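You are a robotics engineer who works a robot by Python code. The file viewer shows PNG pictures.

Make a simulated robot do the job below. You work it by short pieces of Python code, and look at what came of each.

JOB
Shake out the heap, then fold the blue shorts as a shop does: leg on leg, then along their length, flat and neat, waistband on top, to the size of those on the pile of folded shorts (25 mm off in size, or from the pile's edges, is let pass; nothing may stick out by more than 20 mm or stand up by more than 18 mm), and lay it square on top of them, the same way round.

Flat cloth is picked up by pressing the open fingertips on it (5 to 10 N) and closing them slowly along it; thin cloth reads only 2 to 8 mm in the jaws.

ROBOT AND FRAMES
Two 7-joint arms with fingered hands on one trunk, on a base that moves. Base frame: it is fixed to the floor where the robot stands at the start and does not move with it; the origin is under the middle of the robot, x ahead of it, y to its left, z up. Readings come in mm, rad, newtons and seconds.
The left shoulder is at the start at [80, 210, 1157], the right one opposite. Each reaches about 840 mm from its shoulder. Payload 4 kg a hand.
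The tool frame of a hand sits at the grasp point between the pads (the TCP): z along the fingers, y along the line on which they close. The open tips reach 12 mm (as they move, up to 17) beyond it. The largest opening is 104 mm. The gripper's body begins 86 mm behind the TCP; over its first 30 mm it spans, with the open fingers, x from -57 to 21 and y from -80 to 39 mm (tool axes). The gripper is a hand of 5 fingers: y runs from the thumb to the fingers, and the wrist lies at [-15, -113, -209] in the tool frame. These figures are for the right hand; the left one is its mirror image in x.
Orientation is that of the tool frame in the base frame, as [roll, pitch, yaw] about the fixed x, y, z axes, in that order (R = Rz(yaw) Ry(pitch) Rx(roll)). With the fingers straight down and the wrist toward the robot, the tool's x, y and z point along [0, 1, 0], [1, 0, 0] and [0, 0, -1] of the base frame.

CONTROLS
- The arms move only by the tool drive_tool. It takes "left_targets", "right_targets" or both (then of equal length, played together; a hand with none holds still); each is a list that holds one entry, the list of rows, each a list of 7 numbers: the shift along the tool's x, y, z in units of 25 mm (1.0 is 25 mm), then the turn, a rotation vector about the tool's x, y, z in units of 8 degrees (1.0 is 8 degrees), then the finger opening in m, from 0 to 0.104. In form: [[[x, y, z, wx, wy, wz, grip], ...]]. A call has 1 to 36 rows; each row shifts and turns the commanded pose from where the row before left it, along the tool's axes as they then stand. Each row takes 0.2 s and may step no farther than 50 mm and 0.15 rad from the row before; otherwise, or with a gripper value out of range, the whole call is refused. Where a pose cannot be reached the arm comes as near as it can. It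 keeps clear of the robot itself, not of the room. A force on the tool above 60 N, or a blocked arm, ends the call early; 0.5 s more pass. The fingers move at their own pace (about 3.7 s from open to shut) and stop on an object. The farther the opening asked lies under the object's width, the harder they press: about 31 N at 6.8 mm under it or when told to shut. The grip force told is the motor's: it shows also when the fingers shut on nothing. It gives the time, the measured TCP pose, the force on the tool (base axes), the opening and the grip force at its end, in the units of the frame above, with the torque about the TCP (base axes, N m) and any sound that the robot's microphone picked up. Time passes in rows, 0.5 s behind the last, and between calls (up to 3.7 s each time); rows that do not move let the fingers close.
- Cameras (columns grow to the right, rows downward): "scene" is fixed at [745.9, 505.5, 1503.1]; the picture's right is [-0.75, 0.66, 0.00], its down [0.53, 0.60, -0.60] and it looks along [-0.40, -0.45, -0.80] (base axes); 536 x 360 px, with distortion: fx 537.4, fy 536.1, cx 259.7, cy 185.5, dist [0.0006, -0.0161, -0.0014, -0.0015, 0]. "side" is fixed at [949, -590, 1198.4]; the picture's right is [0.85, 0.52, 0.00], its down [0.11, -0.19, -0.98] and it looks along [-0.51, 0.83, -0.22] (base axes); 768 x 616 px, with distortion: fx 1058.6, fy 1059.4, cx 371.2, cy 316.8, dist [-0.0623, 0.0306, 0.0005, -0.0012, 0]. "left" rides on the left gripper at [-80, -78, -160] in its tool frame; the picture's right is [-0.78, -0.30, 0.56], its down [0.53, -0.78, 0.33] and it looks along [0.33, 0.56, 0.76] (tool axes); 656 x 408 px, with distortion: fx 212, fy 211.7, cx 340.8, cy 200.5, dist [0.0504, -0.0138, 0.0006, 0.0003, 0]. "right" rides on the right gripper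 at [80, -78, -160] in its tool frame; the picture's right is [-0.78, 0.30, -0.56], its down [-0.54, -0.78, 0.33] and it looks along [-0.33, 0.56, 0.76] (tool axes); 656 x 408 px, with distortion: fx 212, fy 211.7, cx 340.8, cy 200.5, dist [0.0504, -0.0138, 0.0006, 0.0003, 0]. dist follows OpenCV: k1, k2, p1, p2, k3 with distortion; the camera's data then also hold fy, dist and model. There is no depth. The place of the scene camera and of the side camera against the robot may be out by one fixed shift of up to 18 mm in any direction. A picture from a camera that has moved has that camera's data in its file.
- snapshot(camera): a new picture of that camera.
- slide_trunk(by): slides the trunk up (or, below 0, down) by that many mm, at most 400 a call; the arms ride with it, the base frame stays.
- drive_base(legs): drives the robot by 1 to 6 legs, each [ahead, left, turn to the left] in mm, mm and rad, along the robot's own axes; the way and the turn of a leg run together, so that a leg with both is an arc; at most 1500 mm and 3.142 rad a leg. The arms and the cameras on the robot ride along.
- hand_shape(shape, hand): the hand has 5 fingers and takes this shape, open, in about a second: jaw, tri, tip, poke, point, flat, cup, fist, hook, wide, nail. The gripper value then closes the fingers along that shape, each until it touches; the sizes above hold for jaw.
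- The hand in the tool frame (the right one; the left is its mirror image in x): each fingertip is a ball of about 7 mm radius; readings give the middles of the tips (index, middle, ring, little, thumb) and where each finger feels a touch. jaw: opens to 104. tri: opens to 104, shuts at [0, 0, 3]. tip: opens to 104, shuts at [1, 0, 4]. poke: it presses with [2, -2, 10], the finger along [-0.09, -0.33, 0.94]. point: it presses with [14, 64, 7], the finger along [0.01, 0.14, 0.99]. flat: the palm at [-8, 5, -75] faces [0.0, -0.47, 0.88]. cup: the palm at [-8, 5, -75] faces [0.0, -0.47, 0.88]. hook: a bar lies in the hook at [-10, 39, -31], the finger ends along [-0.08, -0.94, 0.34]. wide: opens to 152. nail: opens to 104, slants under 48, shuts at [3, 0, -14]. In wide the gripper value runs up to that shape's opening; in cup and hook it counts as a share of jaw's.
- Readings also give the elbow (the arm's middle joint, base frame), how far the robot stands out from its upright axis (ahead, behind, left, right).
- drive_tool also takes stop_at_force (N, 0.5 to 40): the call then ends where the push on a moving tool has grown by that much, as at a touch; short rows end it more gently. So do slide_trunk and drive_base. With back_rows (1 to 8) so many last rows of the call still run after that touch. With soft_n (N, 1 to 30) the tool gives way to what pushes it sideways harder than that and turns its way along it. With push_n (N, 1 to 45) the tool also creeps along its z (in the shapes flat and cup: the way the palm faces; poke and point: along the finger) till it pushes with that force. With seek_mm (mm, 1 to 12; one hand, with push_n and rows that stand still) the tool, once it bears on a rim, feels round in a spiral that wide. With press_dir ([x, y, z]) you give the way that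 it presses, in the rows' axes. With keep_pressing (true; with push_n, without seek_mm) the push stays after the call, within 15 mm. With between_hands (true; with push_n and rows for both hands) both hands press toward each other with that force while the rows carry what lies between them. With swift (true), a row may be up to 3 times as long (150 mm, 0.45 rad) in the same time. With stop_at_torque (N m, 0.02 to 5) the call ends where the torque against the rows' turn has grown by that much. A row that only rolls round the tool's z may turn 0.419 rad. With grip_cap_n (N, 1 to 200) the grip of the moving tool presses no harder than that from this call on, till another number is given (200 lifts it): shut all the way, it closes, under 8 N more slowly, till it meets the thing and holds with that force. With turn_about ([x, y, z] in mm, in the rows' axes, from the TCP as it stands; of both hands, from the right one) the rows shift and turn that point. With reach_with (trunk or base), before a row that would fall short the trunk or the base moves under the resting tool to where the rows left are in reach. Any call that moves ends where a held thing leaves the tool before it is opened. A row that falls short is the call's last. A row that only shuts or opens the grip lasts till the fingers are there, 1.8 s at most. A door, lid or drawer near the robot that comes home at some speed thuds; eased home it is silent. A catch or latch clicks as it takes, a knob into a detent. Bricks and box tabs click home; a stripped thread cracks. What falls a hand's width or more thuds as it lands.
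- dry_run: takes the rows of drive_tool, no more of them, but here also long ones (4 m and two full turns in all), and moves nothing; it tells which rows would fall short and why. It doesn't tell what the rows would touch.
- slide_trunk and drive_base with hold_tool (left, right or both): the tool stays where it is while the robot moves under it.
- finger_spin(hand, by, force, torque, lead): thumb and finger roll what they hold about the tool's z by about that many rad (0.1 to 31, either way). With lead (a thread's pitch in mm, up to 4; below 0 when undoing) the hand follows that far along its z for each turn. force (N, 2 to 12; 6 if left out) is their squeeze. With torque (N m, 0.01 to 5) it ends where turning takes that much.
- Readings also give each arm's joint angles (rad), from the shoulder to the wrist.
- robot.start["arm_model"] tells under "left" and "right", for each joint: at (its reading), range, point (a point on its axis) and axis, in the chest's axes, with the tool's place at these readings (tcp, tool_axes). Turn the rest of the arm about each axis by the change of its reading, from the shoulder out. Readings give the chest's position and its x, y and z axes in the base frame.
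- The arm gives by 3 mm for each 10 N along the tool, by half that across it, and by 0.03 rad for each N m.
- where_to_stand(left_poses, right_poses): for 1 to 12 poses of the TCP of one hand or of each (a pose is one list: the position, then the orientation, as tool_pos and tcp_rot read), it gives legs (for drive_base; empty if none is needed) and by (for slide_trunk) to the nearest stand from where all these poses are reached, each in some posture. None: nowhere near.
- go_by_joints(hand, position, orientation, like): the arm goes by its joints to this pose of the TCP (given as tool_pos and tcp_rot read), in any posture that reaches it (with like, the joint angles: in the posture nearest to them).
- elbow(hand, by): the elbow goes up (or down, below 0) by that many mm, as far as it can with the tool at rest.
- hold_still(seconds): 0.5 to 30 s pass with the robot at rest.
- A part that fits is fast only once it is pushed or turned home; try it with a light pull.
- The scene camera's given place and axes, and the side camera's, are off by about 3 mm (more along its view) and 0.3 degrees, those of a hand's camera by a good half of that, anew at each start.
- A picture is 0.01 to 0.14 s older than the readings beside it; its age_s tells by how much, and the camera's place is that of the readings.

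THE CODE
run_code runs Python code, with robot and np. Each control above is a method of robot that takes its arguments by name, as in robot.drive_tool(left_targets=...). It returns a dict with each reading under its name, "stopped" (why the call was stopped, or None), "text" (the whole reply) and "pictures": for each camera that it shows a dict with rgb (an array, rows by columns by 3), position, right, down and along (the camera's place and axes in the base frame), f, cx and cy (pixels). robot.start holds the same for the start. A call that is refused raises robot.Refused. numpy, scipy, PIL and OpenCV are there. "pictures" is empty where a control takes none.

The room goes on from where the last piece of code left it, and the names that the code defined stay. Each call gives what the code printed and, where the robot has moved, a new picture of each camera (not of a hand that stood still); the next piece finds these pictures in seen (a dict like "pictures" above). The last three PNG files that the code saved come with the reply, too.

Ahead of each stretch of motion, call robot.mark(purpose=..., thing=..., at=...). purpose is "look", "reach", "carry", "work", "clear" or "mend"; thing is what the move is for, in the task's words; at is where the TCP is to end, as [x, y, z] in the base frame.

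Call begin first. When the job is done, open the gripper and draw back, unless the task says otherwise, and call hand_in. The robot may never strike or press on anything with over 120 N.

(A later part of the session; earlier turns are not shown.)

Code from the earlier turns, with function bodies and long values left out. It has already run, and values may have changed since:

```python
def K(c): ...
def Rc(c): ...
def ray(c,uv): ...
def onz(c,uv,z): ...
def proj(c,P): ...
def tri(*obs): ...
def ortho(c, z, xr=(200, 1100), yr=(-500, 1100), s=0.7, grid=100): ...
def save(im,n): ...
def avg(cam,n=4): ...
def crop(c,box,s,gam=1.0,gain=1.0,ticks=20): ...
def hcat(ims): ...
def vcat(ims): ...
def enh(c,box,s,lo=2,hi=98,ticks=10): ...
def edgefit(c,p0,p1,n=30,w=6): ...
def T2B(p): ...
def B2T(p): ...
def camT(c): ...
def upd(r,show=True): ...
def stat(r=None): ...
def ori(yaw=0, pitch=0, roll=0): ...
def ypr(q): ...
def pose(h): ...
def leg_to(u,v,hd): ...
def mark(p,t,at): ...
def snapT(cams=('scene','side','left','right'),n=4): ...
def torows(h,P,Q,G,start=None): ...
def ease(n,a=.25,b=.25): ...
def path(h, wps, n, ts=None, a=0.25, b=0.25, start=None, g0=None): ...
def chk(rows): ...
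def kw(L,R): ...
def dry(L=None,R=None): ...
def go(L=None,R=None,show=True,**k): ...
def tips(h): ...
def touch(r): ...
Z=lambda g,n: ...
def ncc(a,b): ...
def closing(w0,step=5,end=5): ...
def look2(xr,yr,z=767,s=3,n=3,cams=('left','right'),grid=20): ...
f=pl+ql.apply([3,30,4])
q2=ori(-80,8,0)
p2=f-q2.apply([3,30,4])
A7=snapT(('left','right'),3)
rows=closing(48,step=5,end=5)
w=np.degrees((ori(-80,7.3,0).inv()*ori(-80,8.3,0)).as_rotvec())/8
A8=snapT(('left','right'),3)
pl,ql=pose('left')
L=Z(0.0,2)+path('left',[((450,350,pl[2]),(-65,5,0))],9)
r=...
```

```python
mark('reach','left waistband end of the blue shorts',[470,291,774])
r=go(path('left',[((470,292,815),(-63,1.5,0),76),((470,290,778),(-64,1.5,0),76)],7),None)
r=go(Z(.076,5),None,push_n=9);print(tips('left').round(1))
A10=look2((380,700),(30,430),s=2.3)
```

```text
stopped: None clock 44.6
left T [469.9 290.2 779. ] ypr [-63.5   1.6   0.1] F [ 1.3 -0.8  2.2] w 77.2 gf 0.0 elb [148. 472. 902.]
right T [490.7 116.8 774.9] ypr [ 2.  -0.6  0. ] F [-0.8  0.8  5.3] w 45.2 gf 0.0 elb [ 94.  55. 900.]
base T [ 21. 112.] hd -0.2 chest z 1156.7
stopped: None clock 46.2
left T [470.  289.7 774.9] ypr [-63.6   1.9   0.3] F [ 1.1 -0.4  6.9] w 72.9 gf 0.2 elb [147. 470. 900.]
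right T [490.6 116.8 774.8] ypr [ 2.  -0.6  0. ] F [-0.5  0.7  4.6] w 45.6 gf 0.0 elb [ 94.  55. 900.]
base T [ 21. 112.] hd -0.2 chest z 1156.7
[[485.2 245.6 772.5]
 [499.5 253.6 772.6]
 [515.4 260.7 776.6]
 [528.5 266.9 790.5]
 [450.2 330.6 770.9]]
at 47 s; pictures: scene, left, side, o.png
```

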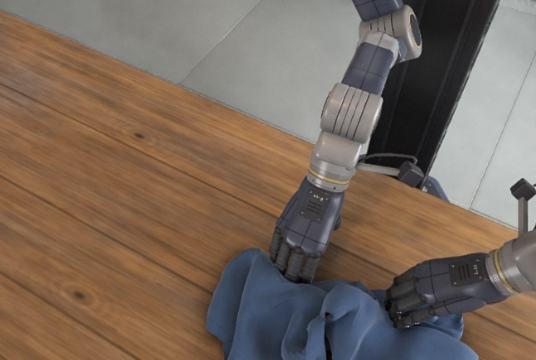

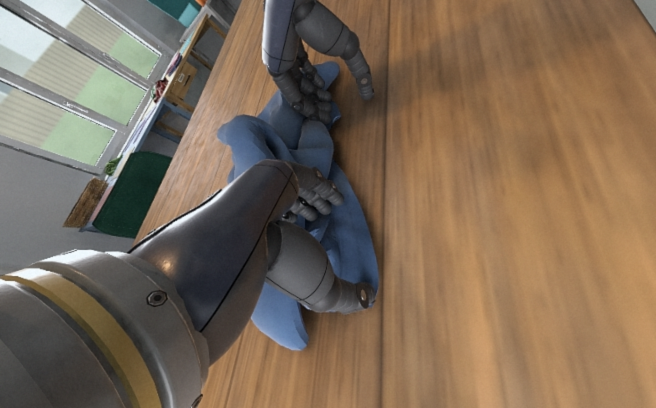

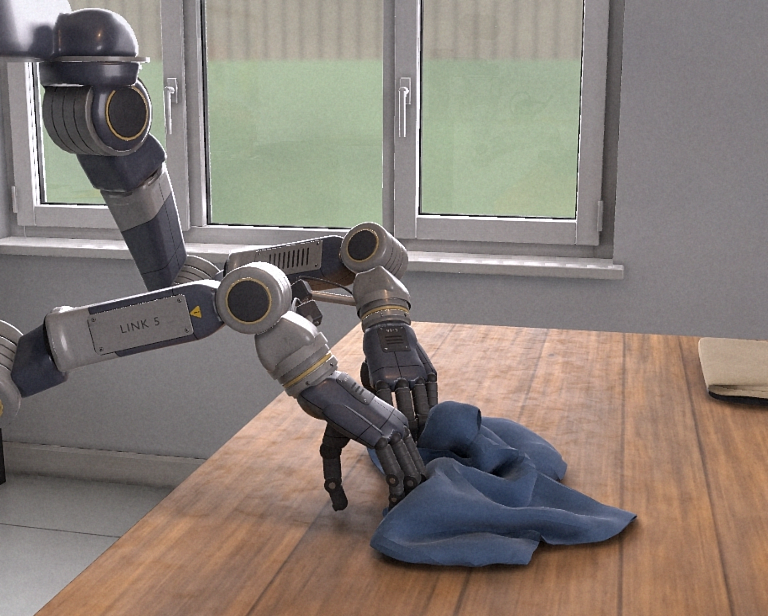

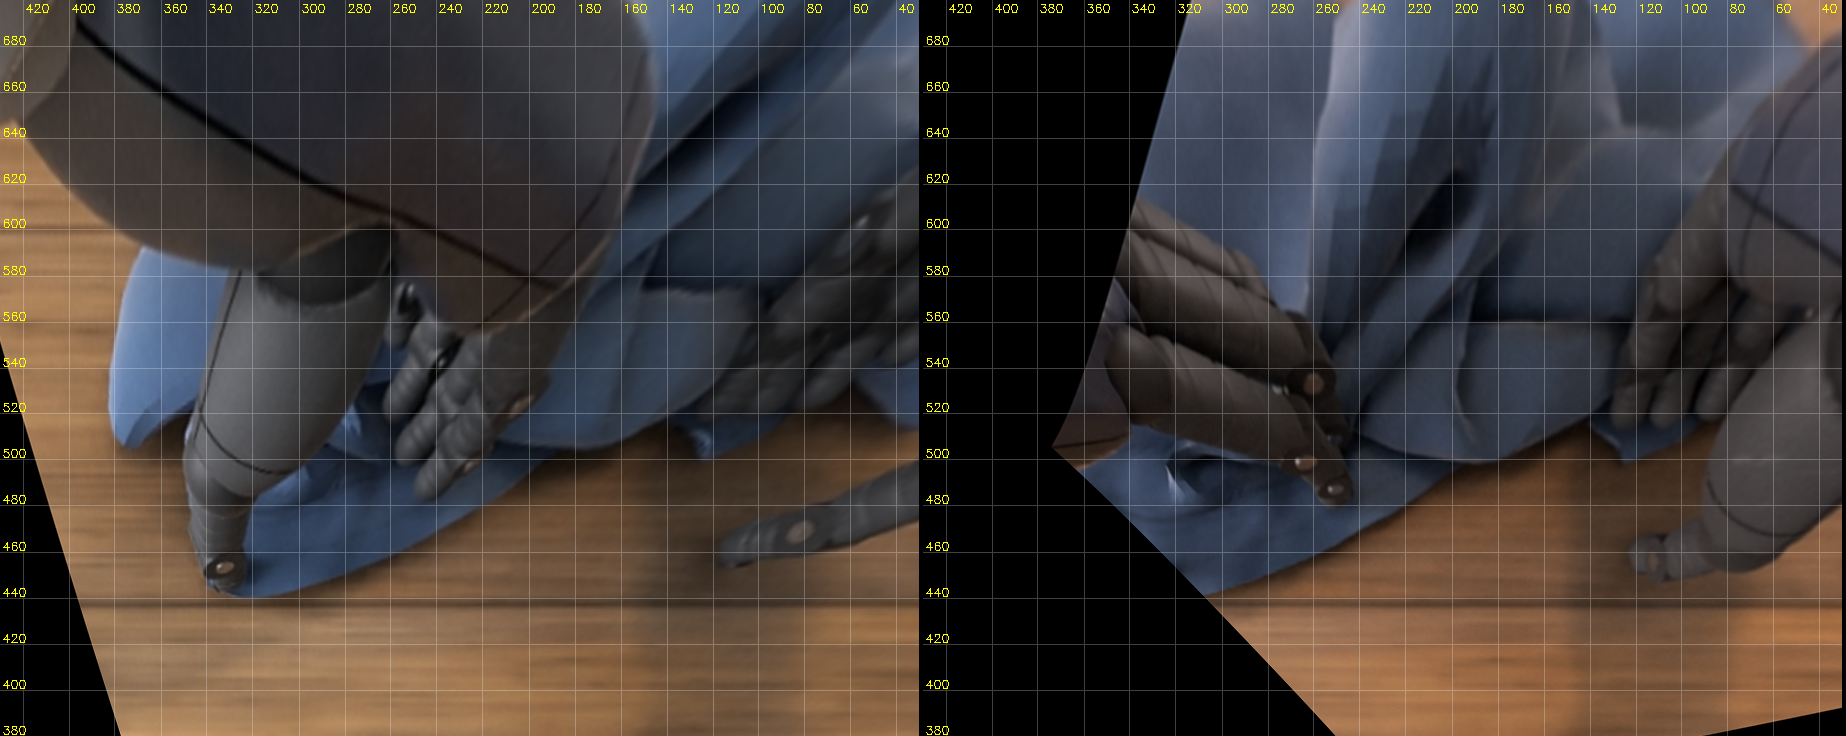

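```python
rows=[[0,0,0,0,0,0,w/1000] for w in np.arange(71,30,-5)]
r=go(rows,None,push_n=9);print(tips('left').round(1))
A11=snapT(('left','right'),2)
save(hcat([crop(A11['right'],(0,20,300,220),3.4,gain=1.7,gam=.9),crop(A11['left'],(270,130,420,330),4,gain=1.5)]),'a.png')
```

```text
stopped: None clock 52.2
left T [470.8 288.2 772.7] ypr [-63.9   1.9   0.5] F [ 2.9 -3.3  7.6] w 21.1 gf 5.8 elb [146. 469. 899.]
right T [491.  116.8 775.2] ypr [ 2.  -0.6  0. ] F [-1.1 -0.2  3.4] w 45.6 gf 0.0 elb [ 94.  55. 900.]
base T [ 21. 111.] hd -0.2 chest z 1156.7
[[471.9 273.2 770.5]
 [488.2 278.6 771.1]
 [504.2 281.3 774. ]
 [516.7 291.5 785.7]
 [467.8 293.  774.1]]
at 53 s; pictures: scene, left, side, a.png
```

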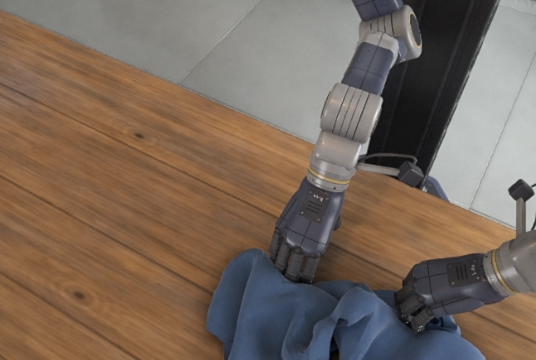

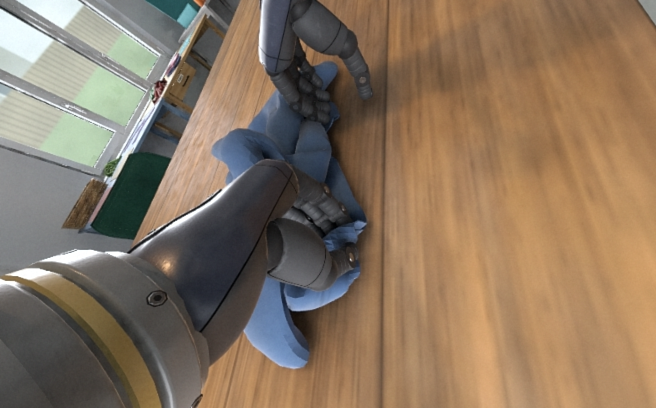

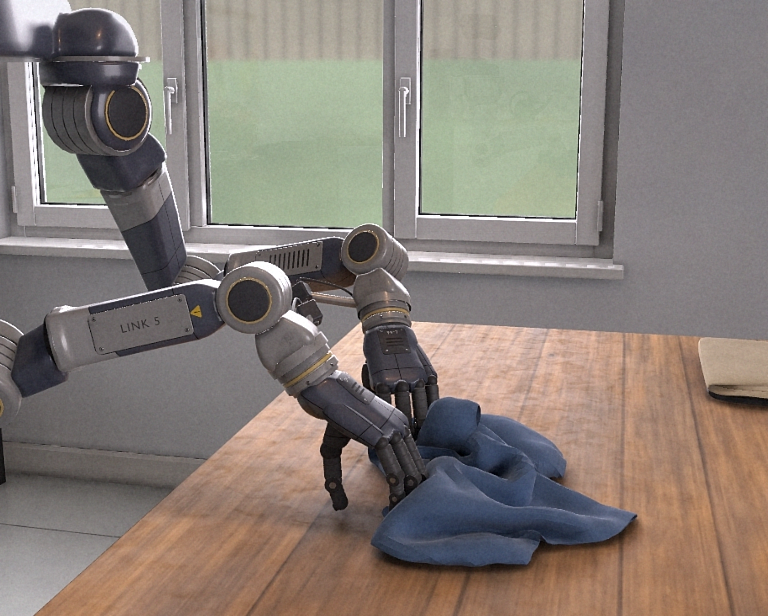

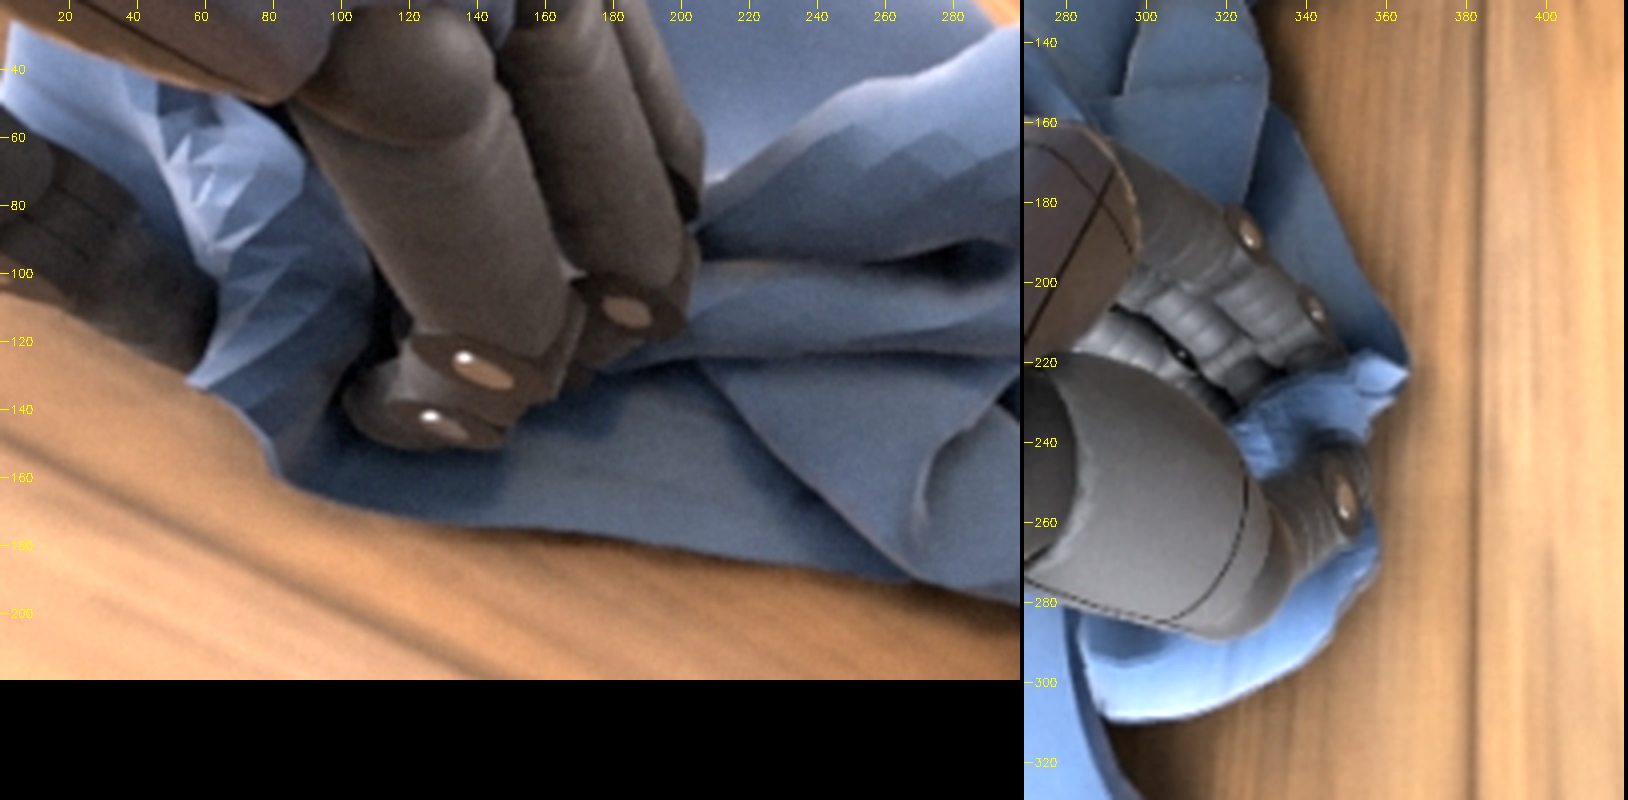

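```python
r=go(Z(0.0,3),None,push_n=7);print(tips('left').round(1),r['left_fingertips'])
A11=snapT(('left','right'),2)
save(hcat([crop(A11['right'],(0,20,300,220),3.4,gain=1.7,gam=.9),crop(A11['left'],(270,130,420,330),4,gain=1.5)]),'a.png')
```

```text
stopped: None clock 53.9
left T [471.4 288.8 773.9] ypr [-63.8   1.8   0.4] F [ 3.6 -2.1  8.5] w 9.0 gf 30.7 elb [148. 469. 900.]
right T [491.  117.1 775. ] ypr [ 2.  -0.6  0. ] F [-1.4 -0.2  3.1] w 45.6 gf 0.1 elb [ 94.  55. 900.]
base T [ 21. 112.] hd -0.2 chest z 1156.7
[[467.2 272.3 770.5]
 [486.3 282.9 771.2]
 [503.6 286.1 775. ]
 [514.2 300.5 786.1]
 [468.1 289.6 775. ]] [[-11.1, 12.8, 3.7], [10.7, 11.8, 3.1], [27.7, 16.7, -0.4], [43.6, 8.8, -11.6], [-2.6, -2.1, -1.2]]
at 55 s; pictures: scene, left, side, a.png
```

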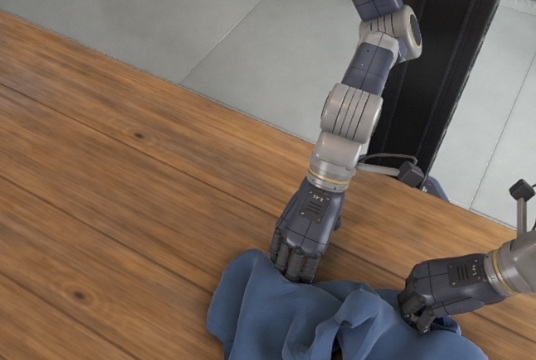

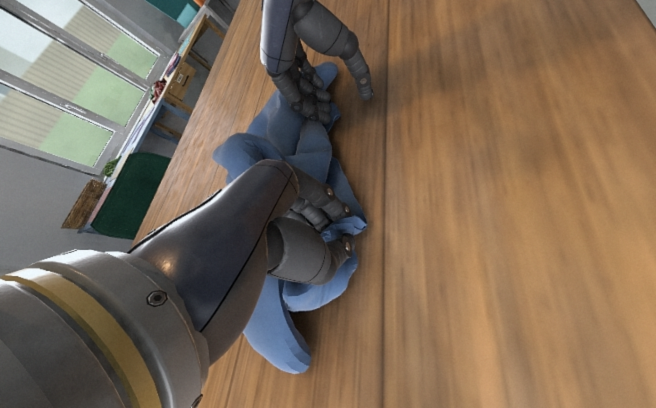

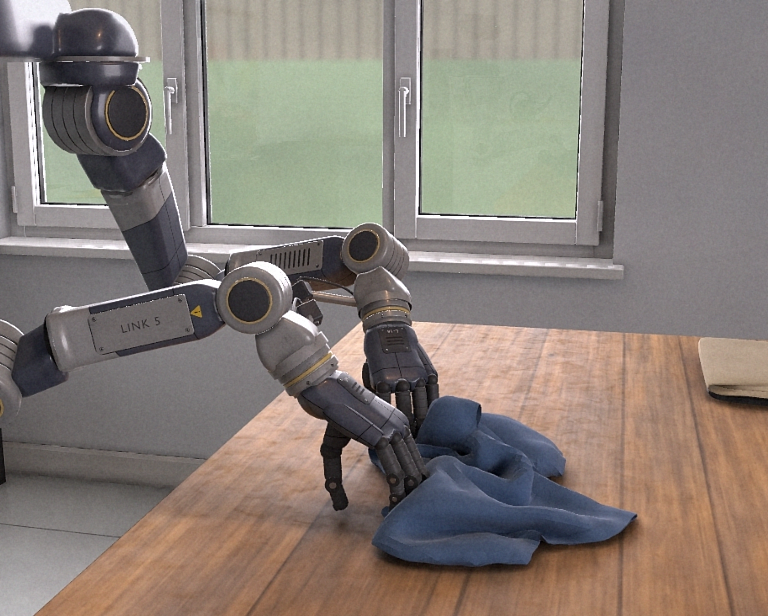

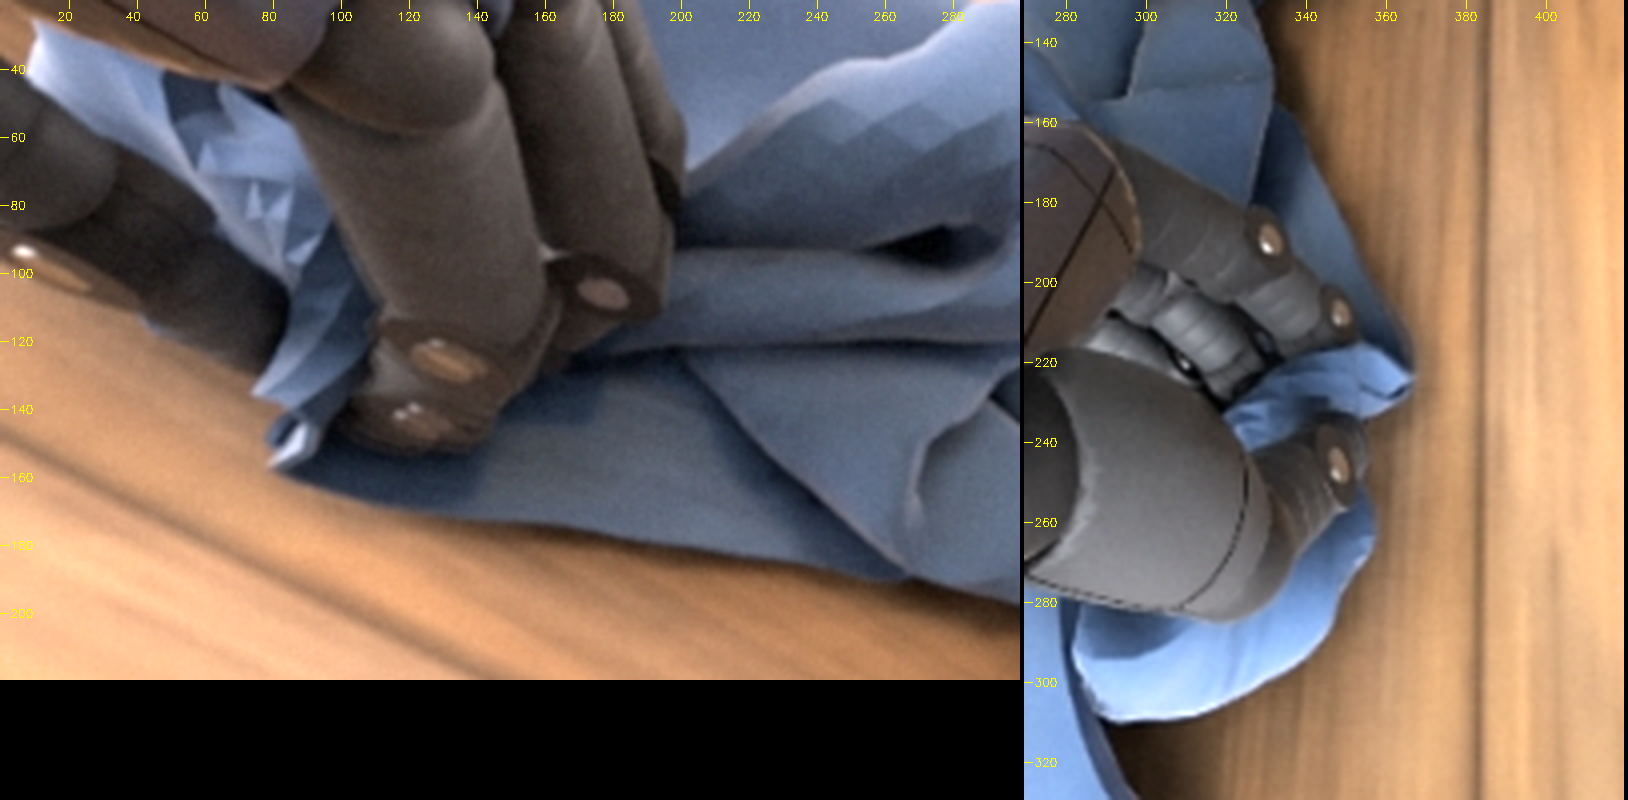

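```python
mark('work','shake out the blue shorts',[445,295,880])
r=go(path('left',[((468,290,820),(-66,2,0)),((445,295,880),(-78,0,0))],8),None)
A12=look2((380,700),(30,430),s=2.3,n=2)
```

```text
stopped: None clock 56.7
left T [445.2 295.4 877.1] ypr [-77.8  -0.2  -0.4] F [ 1.4 -3.4 -2.6] w 2.0 gf 30.6 elb [193. 514. 946.]
right T [491.2 117.4 775.1] ypr [ 2.  -0.6  0. ] F [-2.9  2.1  3.7] w 46.0 gf 0.0 elb [ 94.  55. 900.]
base T [ 21. 111.] hd -0.2 chest z 1157.2
at 57 s; pictures: scene, left, side, o.png
```

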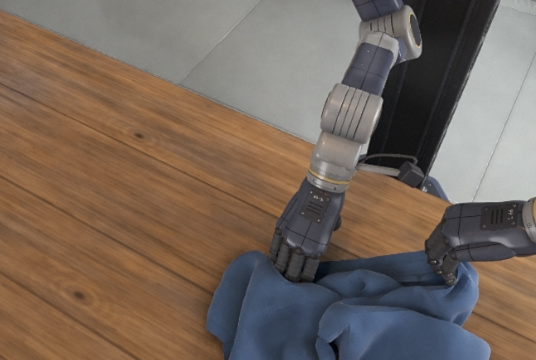

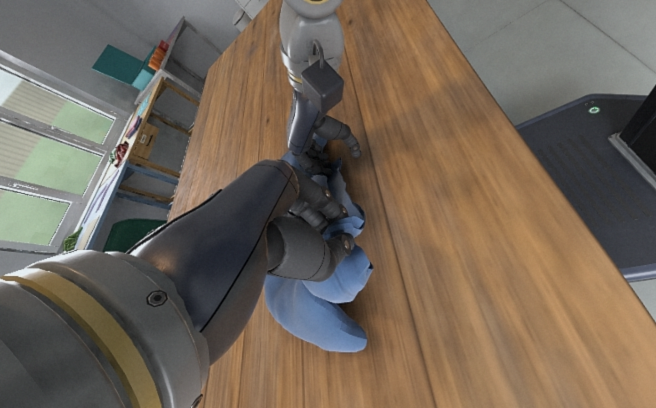

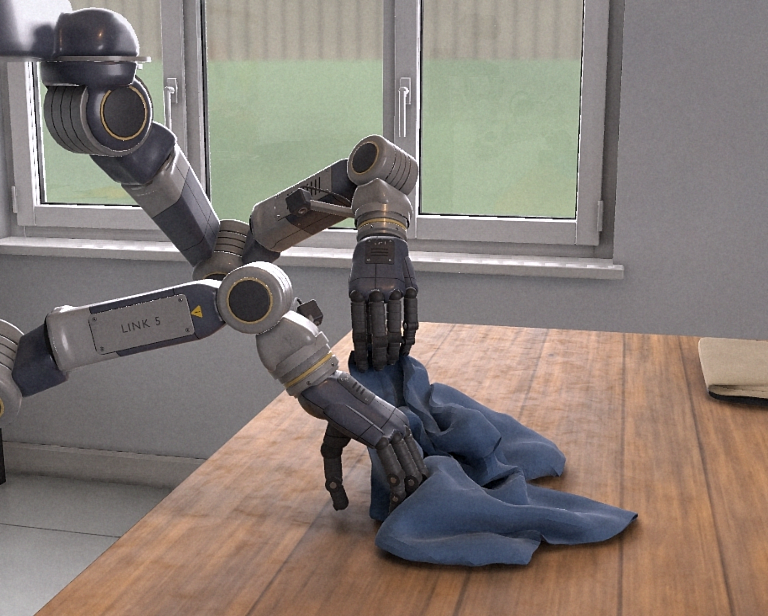

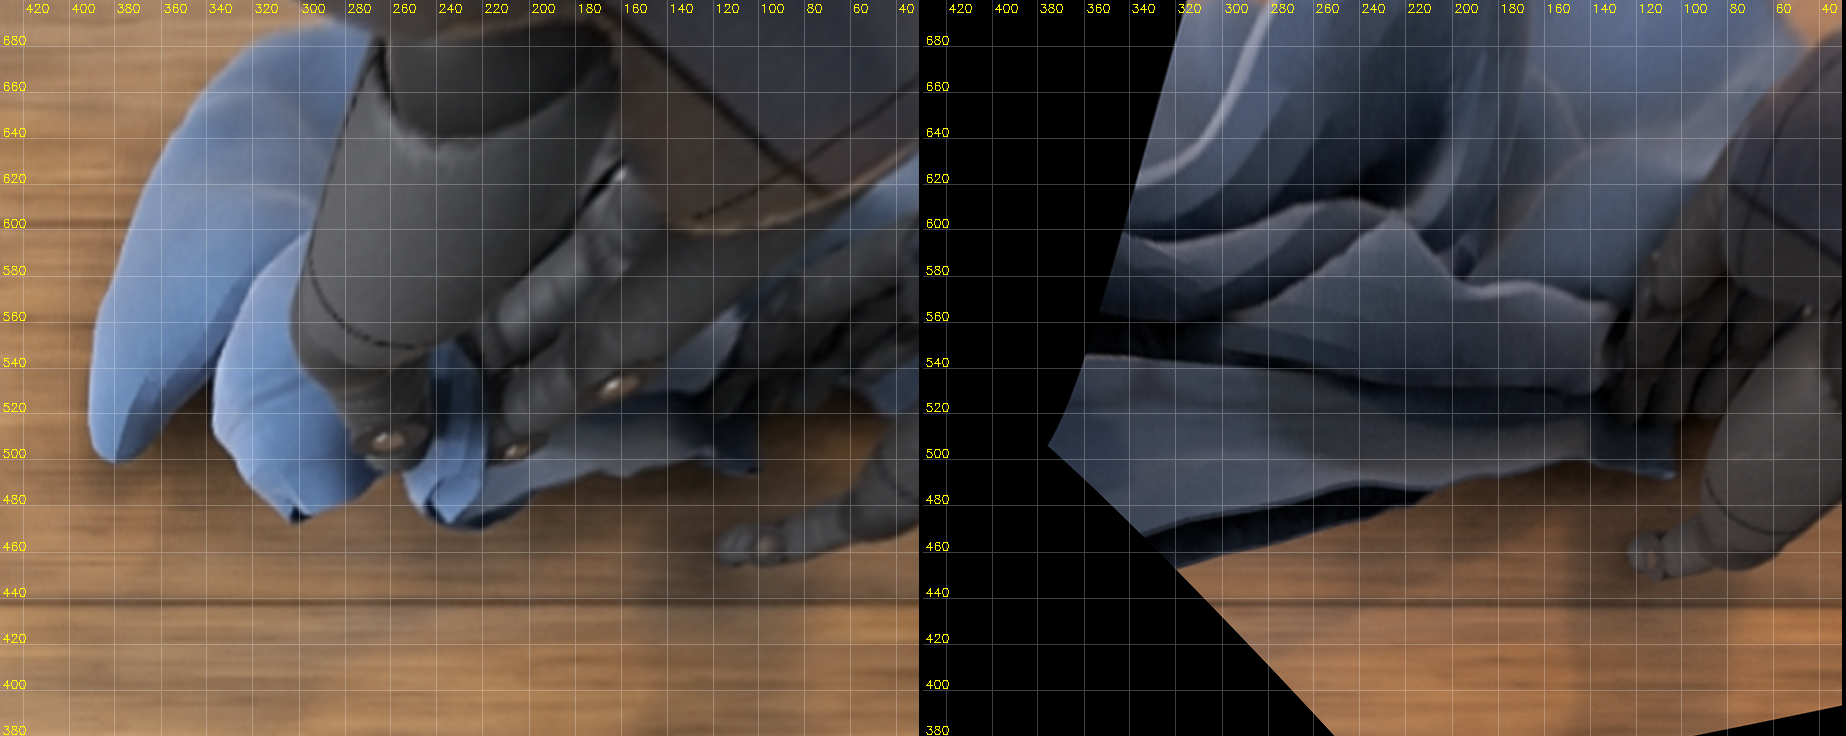

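```python
pr,qr=pose('right');off=np.array([-3,30,4.]);f0=pr+qr.apply(off);print(f0)
n=16;s=ease(n);f1=np.array([405,88,f0[2]])
Q=[ori(2+68*x,-0.6,0) for x in s];P=[f0+(f1-f0)*x-q.apply(off) for x,q in zip(s,Q)]
R=Z(.046,2)+torows('right',P,Q,[.046]*n)
L=Z(0.0,2)+path('left',[((395,288,840),(-85,0,0))],n)
dry(L,R)
mark('work','shake out the blue shorts',P[-1])
r=go(L,R,push_n=7);print(tips('right').round(1))
A13=look2((320,640),(-30,370),s=2.3,n=2)
```

```text
[521.26291885 115.4877296  770.78245074]
steps [(np.float64(5.2), np.float64(0.01)), (np.float64(10.5), np.float64(0.099))]
every row is in reach
left fingertips at the last pose, as now bent (base frame): [[286.0, 383.0, 834.0], [301.0, 393.0, 835.0], [313.0, 401.0, 840.0], [327.0, 409.0, 851.0], [285.0, 398.0, 839.0]]
right fingertips at the last pose, as now bent (base frame): [[349.0, 210.0, 770.0], [366.0, 209.0, 771.0], [383.0, 209.0, 774.0], [397.0, 211.0, 786.0], [353.0, 149.0, 772.0]]
stopped: None clock 61.0
left T [394.3 288.9 797. ] ypr [-85.1   0.1   0. ] F [ 1.3 -2.7 -0.9] w 2.0 gf 31.0 elb [126. 478. 902.]
right T [393.5  60.8 773.8] ypr [69.5 -0.  -0. ] F [2.5 1.8 8.9] w 46.0 gf 0.1 elb [ 92. -62. 859.]
base T [ 21. 112.] hd -0.2 chest z 1157.2
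[[398.7  91.9 770.1]
 [414.6  84.  770.9]
 [430.4  79.4 773.7]
 [444.6  77.2 786.6]
 [382.3  31.8 769.9]]
at 62 s; pictures: scene, right, left, side, o.png
```

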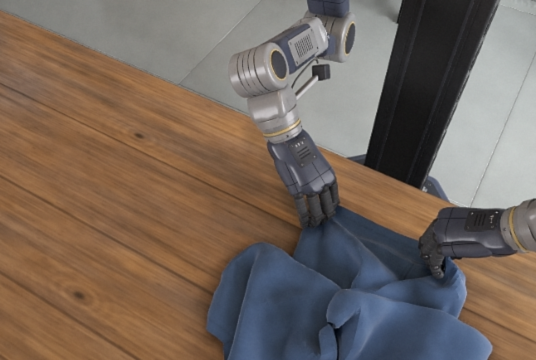

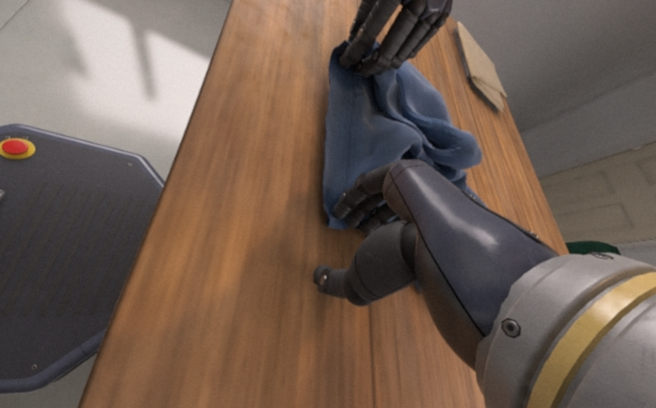

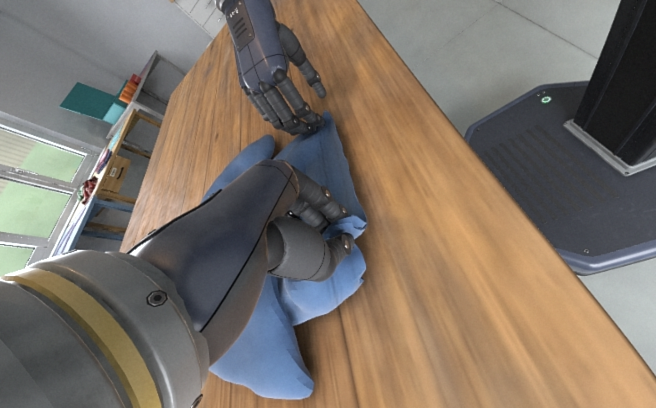

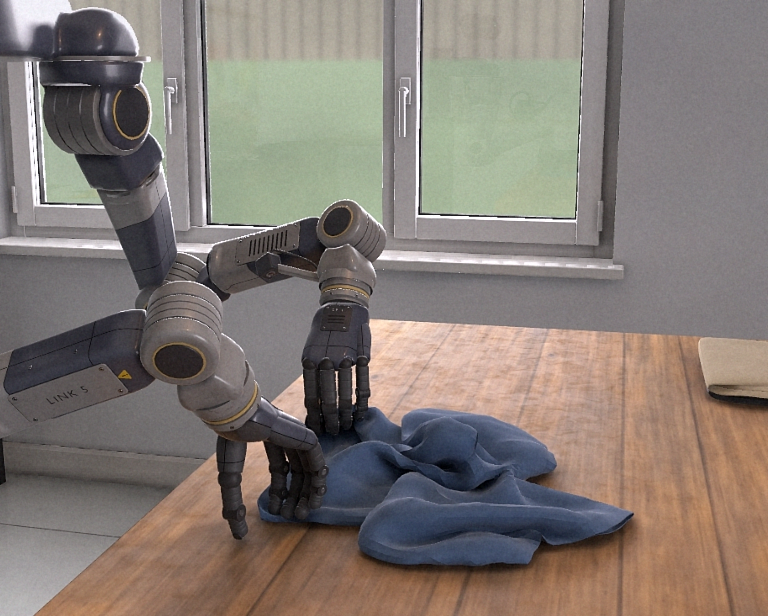

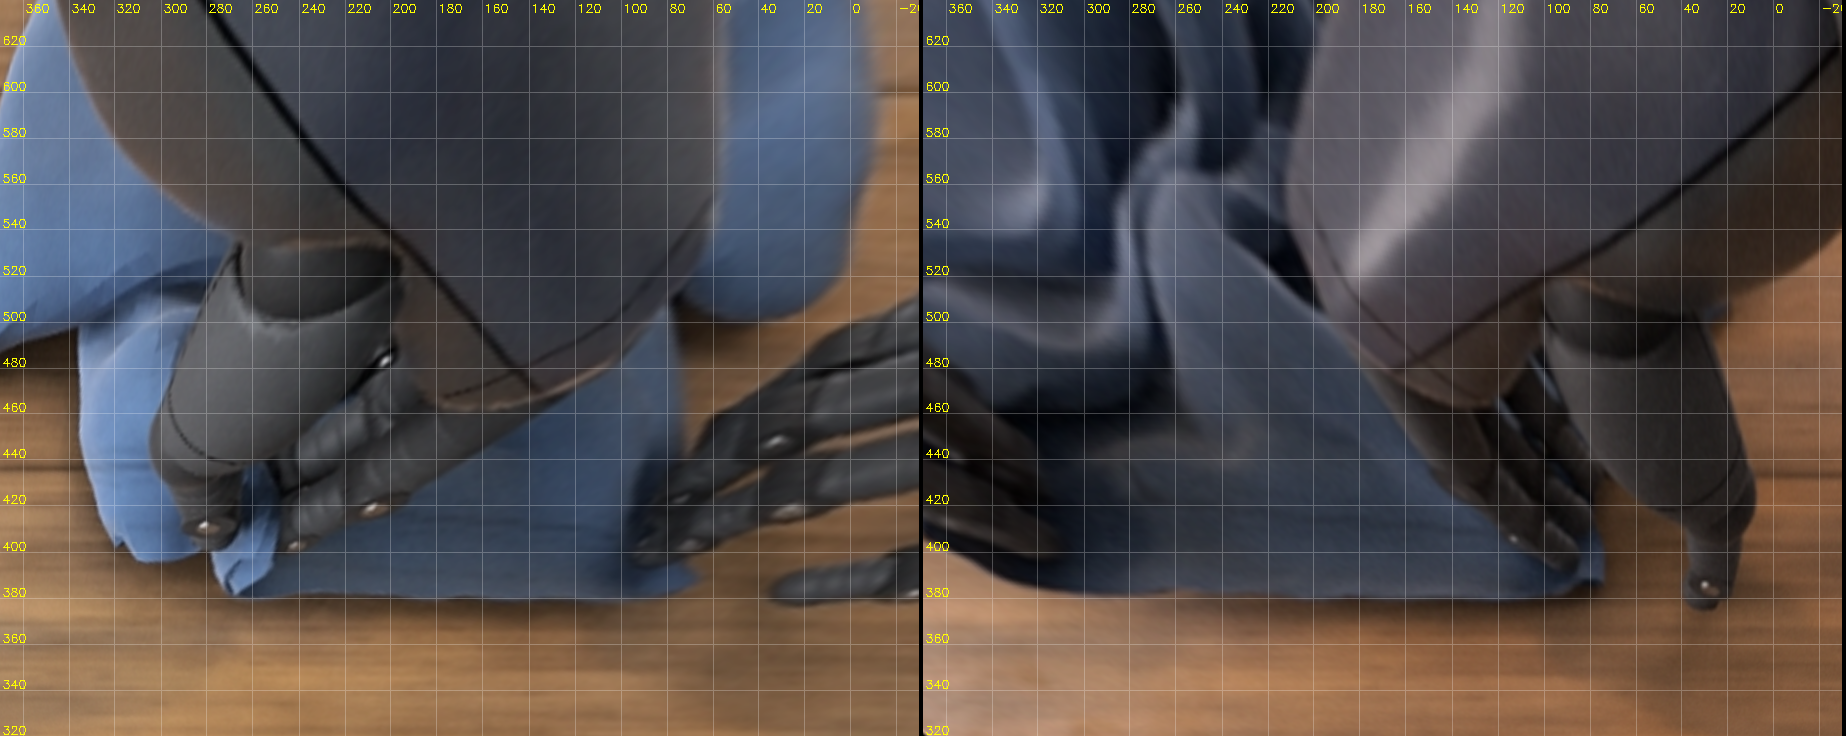

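```python
mark('reach','right waistband end of the blue shorts',[407,128,774])
R=path('right',[((393,62,808),(70,0,0),76),((400,95,825),(73,2,0),76),((407,127,808),(76,3,0),76),((407,128,778),(76,3,0),76)],12)
r=go(None,R)
r=go(None,Z(.076,5),push_n=9);print(tips('right').round(1))
A14=look2((320,640),(-30,370),s=2.3,n=2)
```

```text
stopped: None clock 64.9
left T [394.4 288.7 797.7] ypr [-85.1   0.1   0. ] F [ 1.  -1.5 -0.8] w 2.0 gf 31.5 elb [126. 478. 902.]
right T [404.3 127.5 775.4] ypr [76.3  2.6  0.3] F [ 0.  -0.2  1.3] w 76.4 gf 0.1 elb [110. -15. 869.]
base T [ 21. 112.] hd -0.2 chest z 1157.0
stopped: None clock 66.2
left T [394.2 288.8 797.6] ypr [-85.1   0.1   0. ] F [ 1.  -1.5 -0.9] w 2.0 gf 31.3 elb [127. 477. 902.]
right T [404.6 128.3 772.7] ypr [76.3  2.2  0.2] F [-1.2  0.2  8.5] w 76.0 gf 0.1 elb [111. -15. 869.]
base T [ 21. 112.] hd -0.2 chest z 1157.0
[[410.  173.  770.7]
 [426.4 169.6 770.6]
 [443.3 165.8 774. ]
 [455.5 162.9 786.7]
 [393.9  83.8 768.1]]
at 66 s; pictures: scene, right, side, o.png
```

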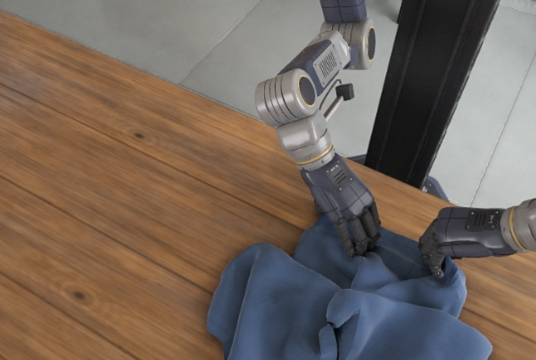

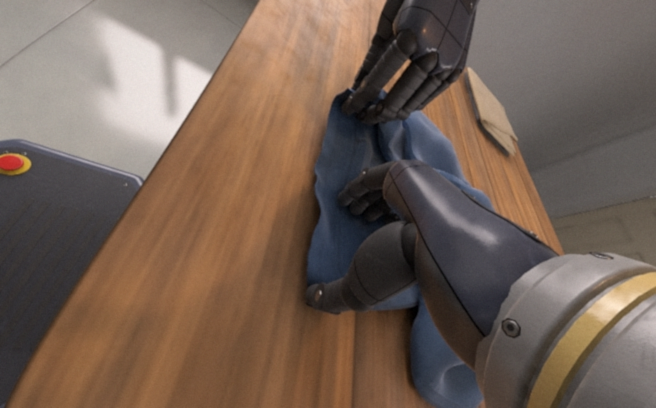

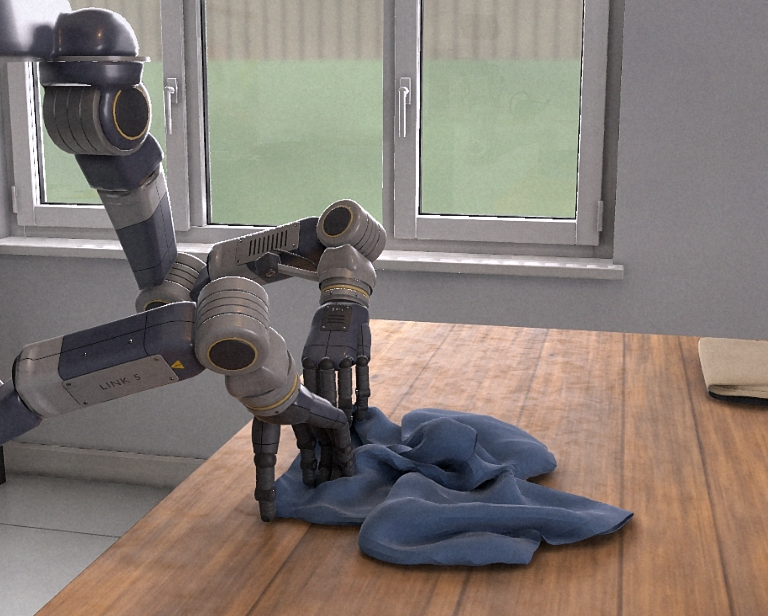

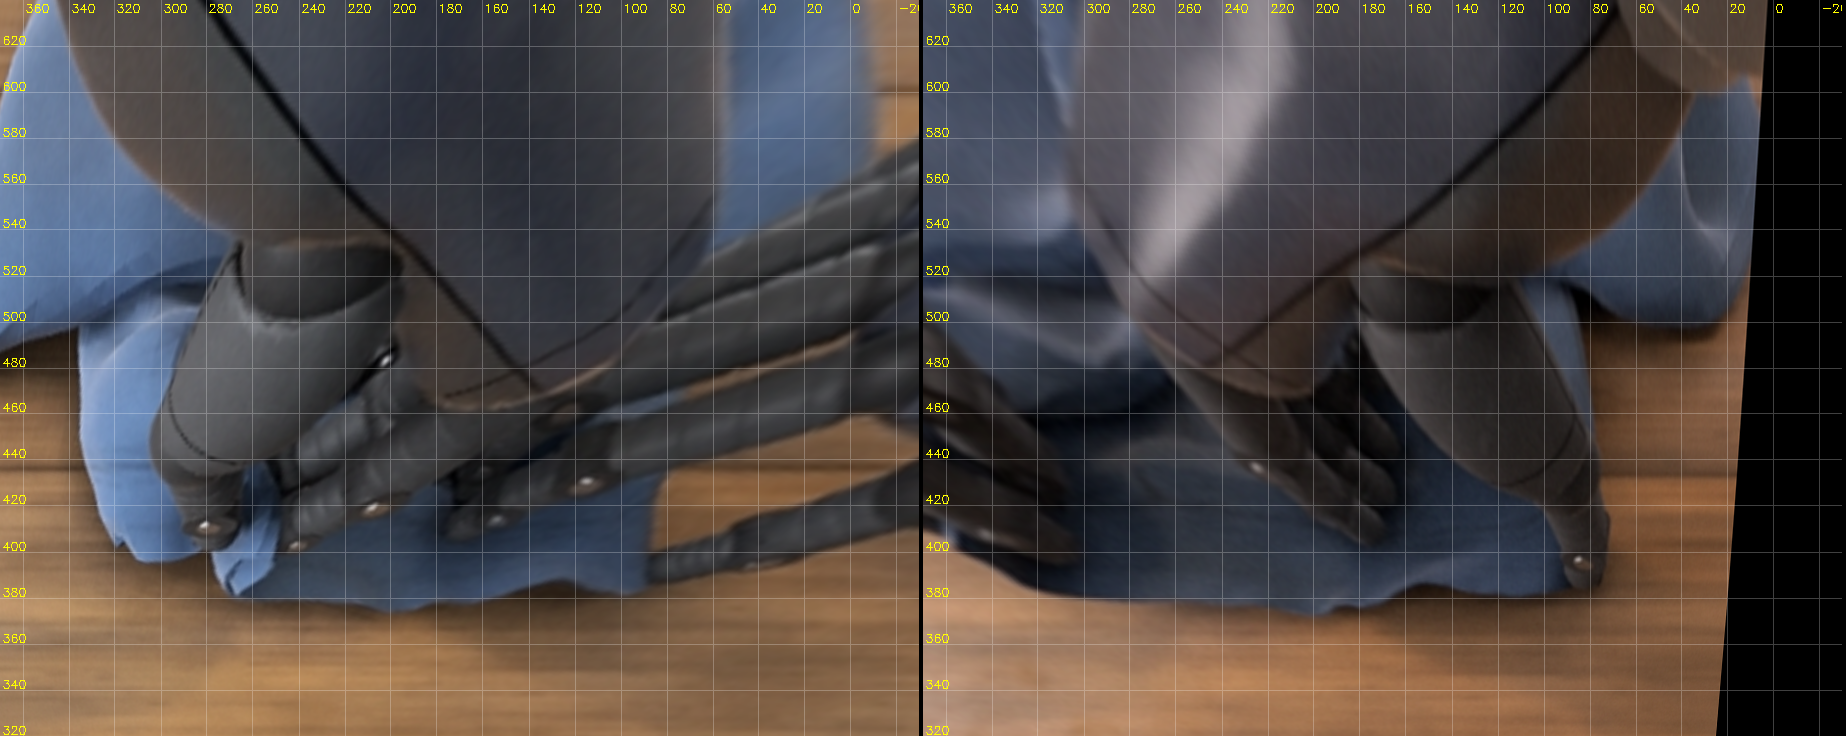

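```python
R=closing(76,5,3)
pl,ql=pose('left')
L=path('left',[((390,252,810),ypr(ql))],len(R)-3,a=.05,b=.05)+Z(0.0,3)
r=go(L,R,push_n=9);print(tips('right').round(1),r['right_fingertips'])
A15=snapT(('left','right'),2)
save(hcat([crop(A15['right'],(260,100,460,330),4,gain=1.7,gam=.9),crop(A15['left'],(230,80,420,310),4,gain=1.5)]),'a.png')
```

```text
stopped: None clock 69.7
left T [390.5 251.3 775.6] ypr [-84.9   0.2   0.1] F [0.9 2.1 8.4] w 2.0 gf 31.3 elb [124. 457. 891.]
right T [404.8 128.  771.6] ypr [76.3  2.9  0.1] F [0.3 0.2 7.9] w 12.1 gf 30.6 elb [110. -17. 868.]
base T [ 21. 112.] hd -0.2 chest z 1157.1
[[402.6 144.2 769.4]
 [417.5 137.  768.9]
 [433.8 131.  771.6]
 [449.  127.5 783.8]
 [403.3 132.4 776.4]] [[6.0, 15.1, 3.0], [-10.2, 11.6, 3.3], [-27.5, 9.8, 0.4], [-43.0, 10.6, -11.8], [2.5, 4.2, -4.6]]
at 70 s; pictures: scene, right, left, side, a.png
```

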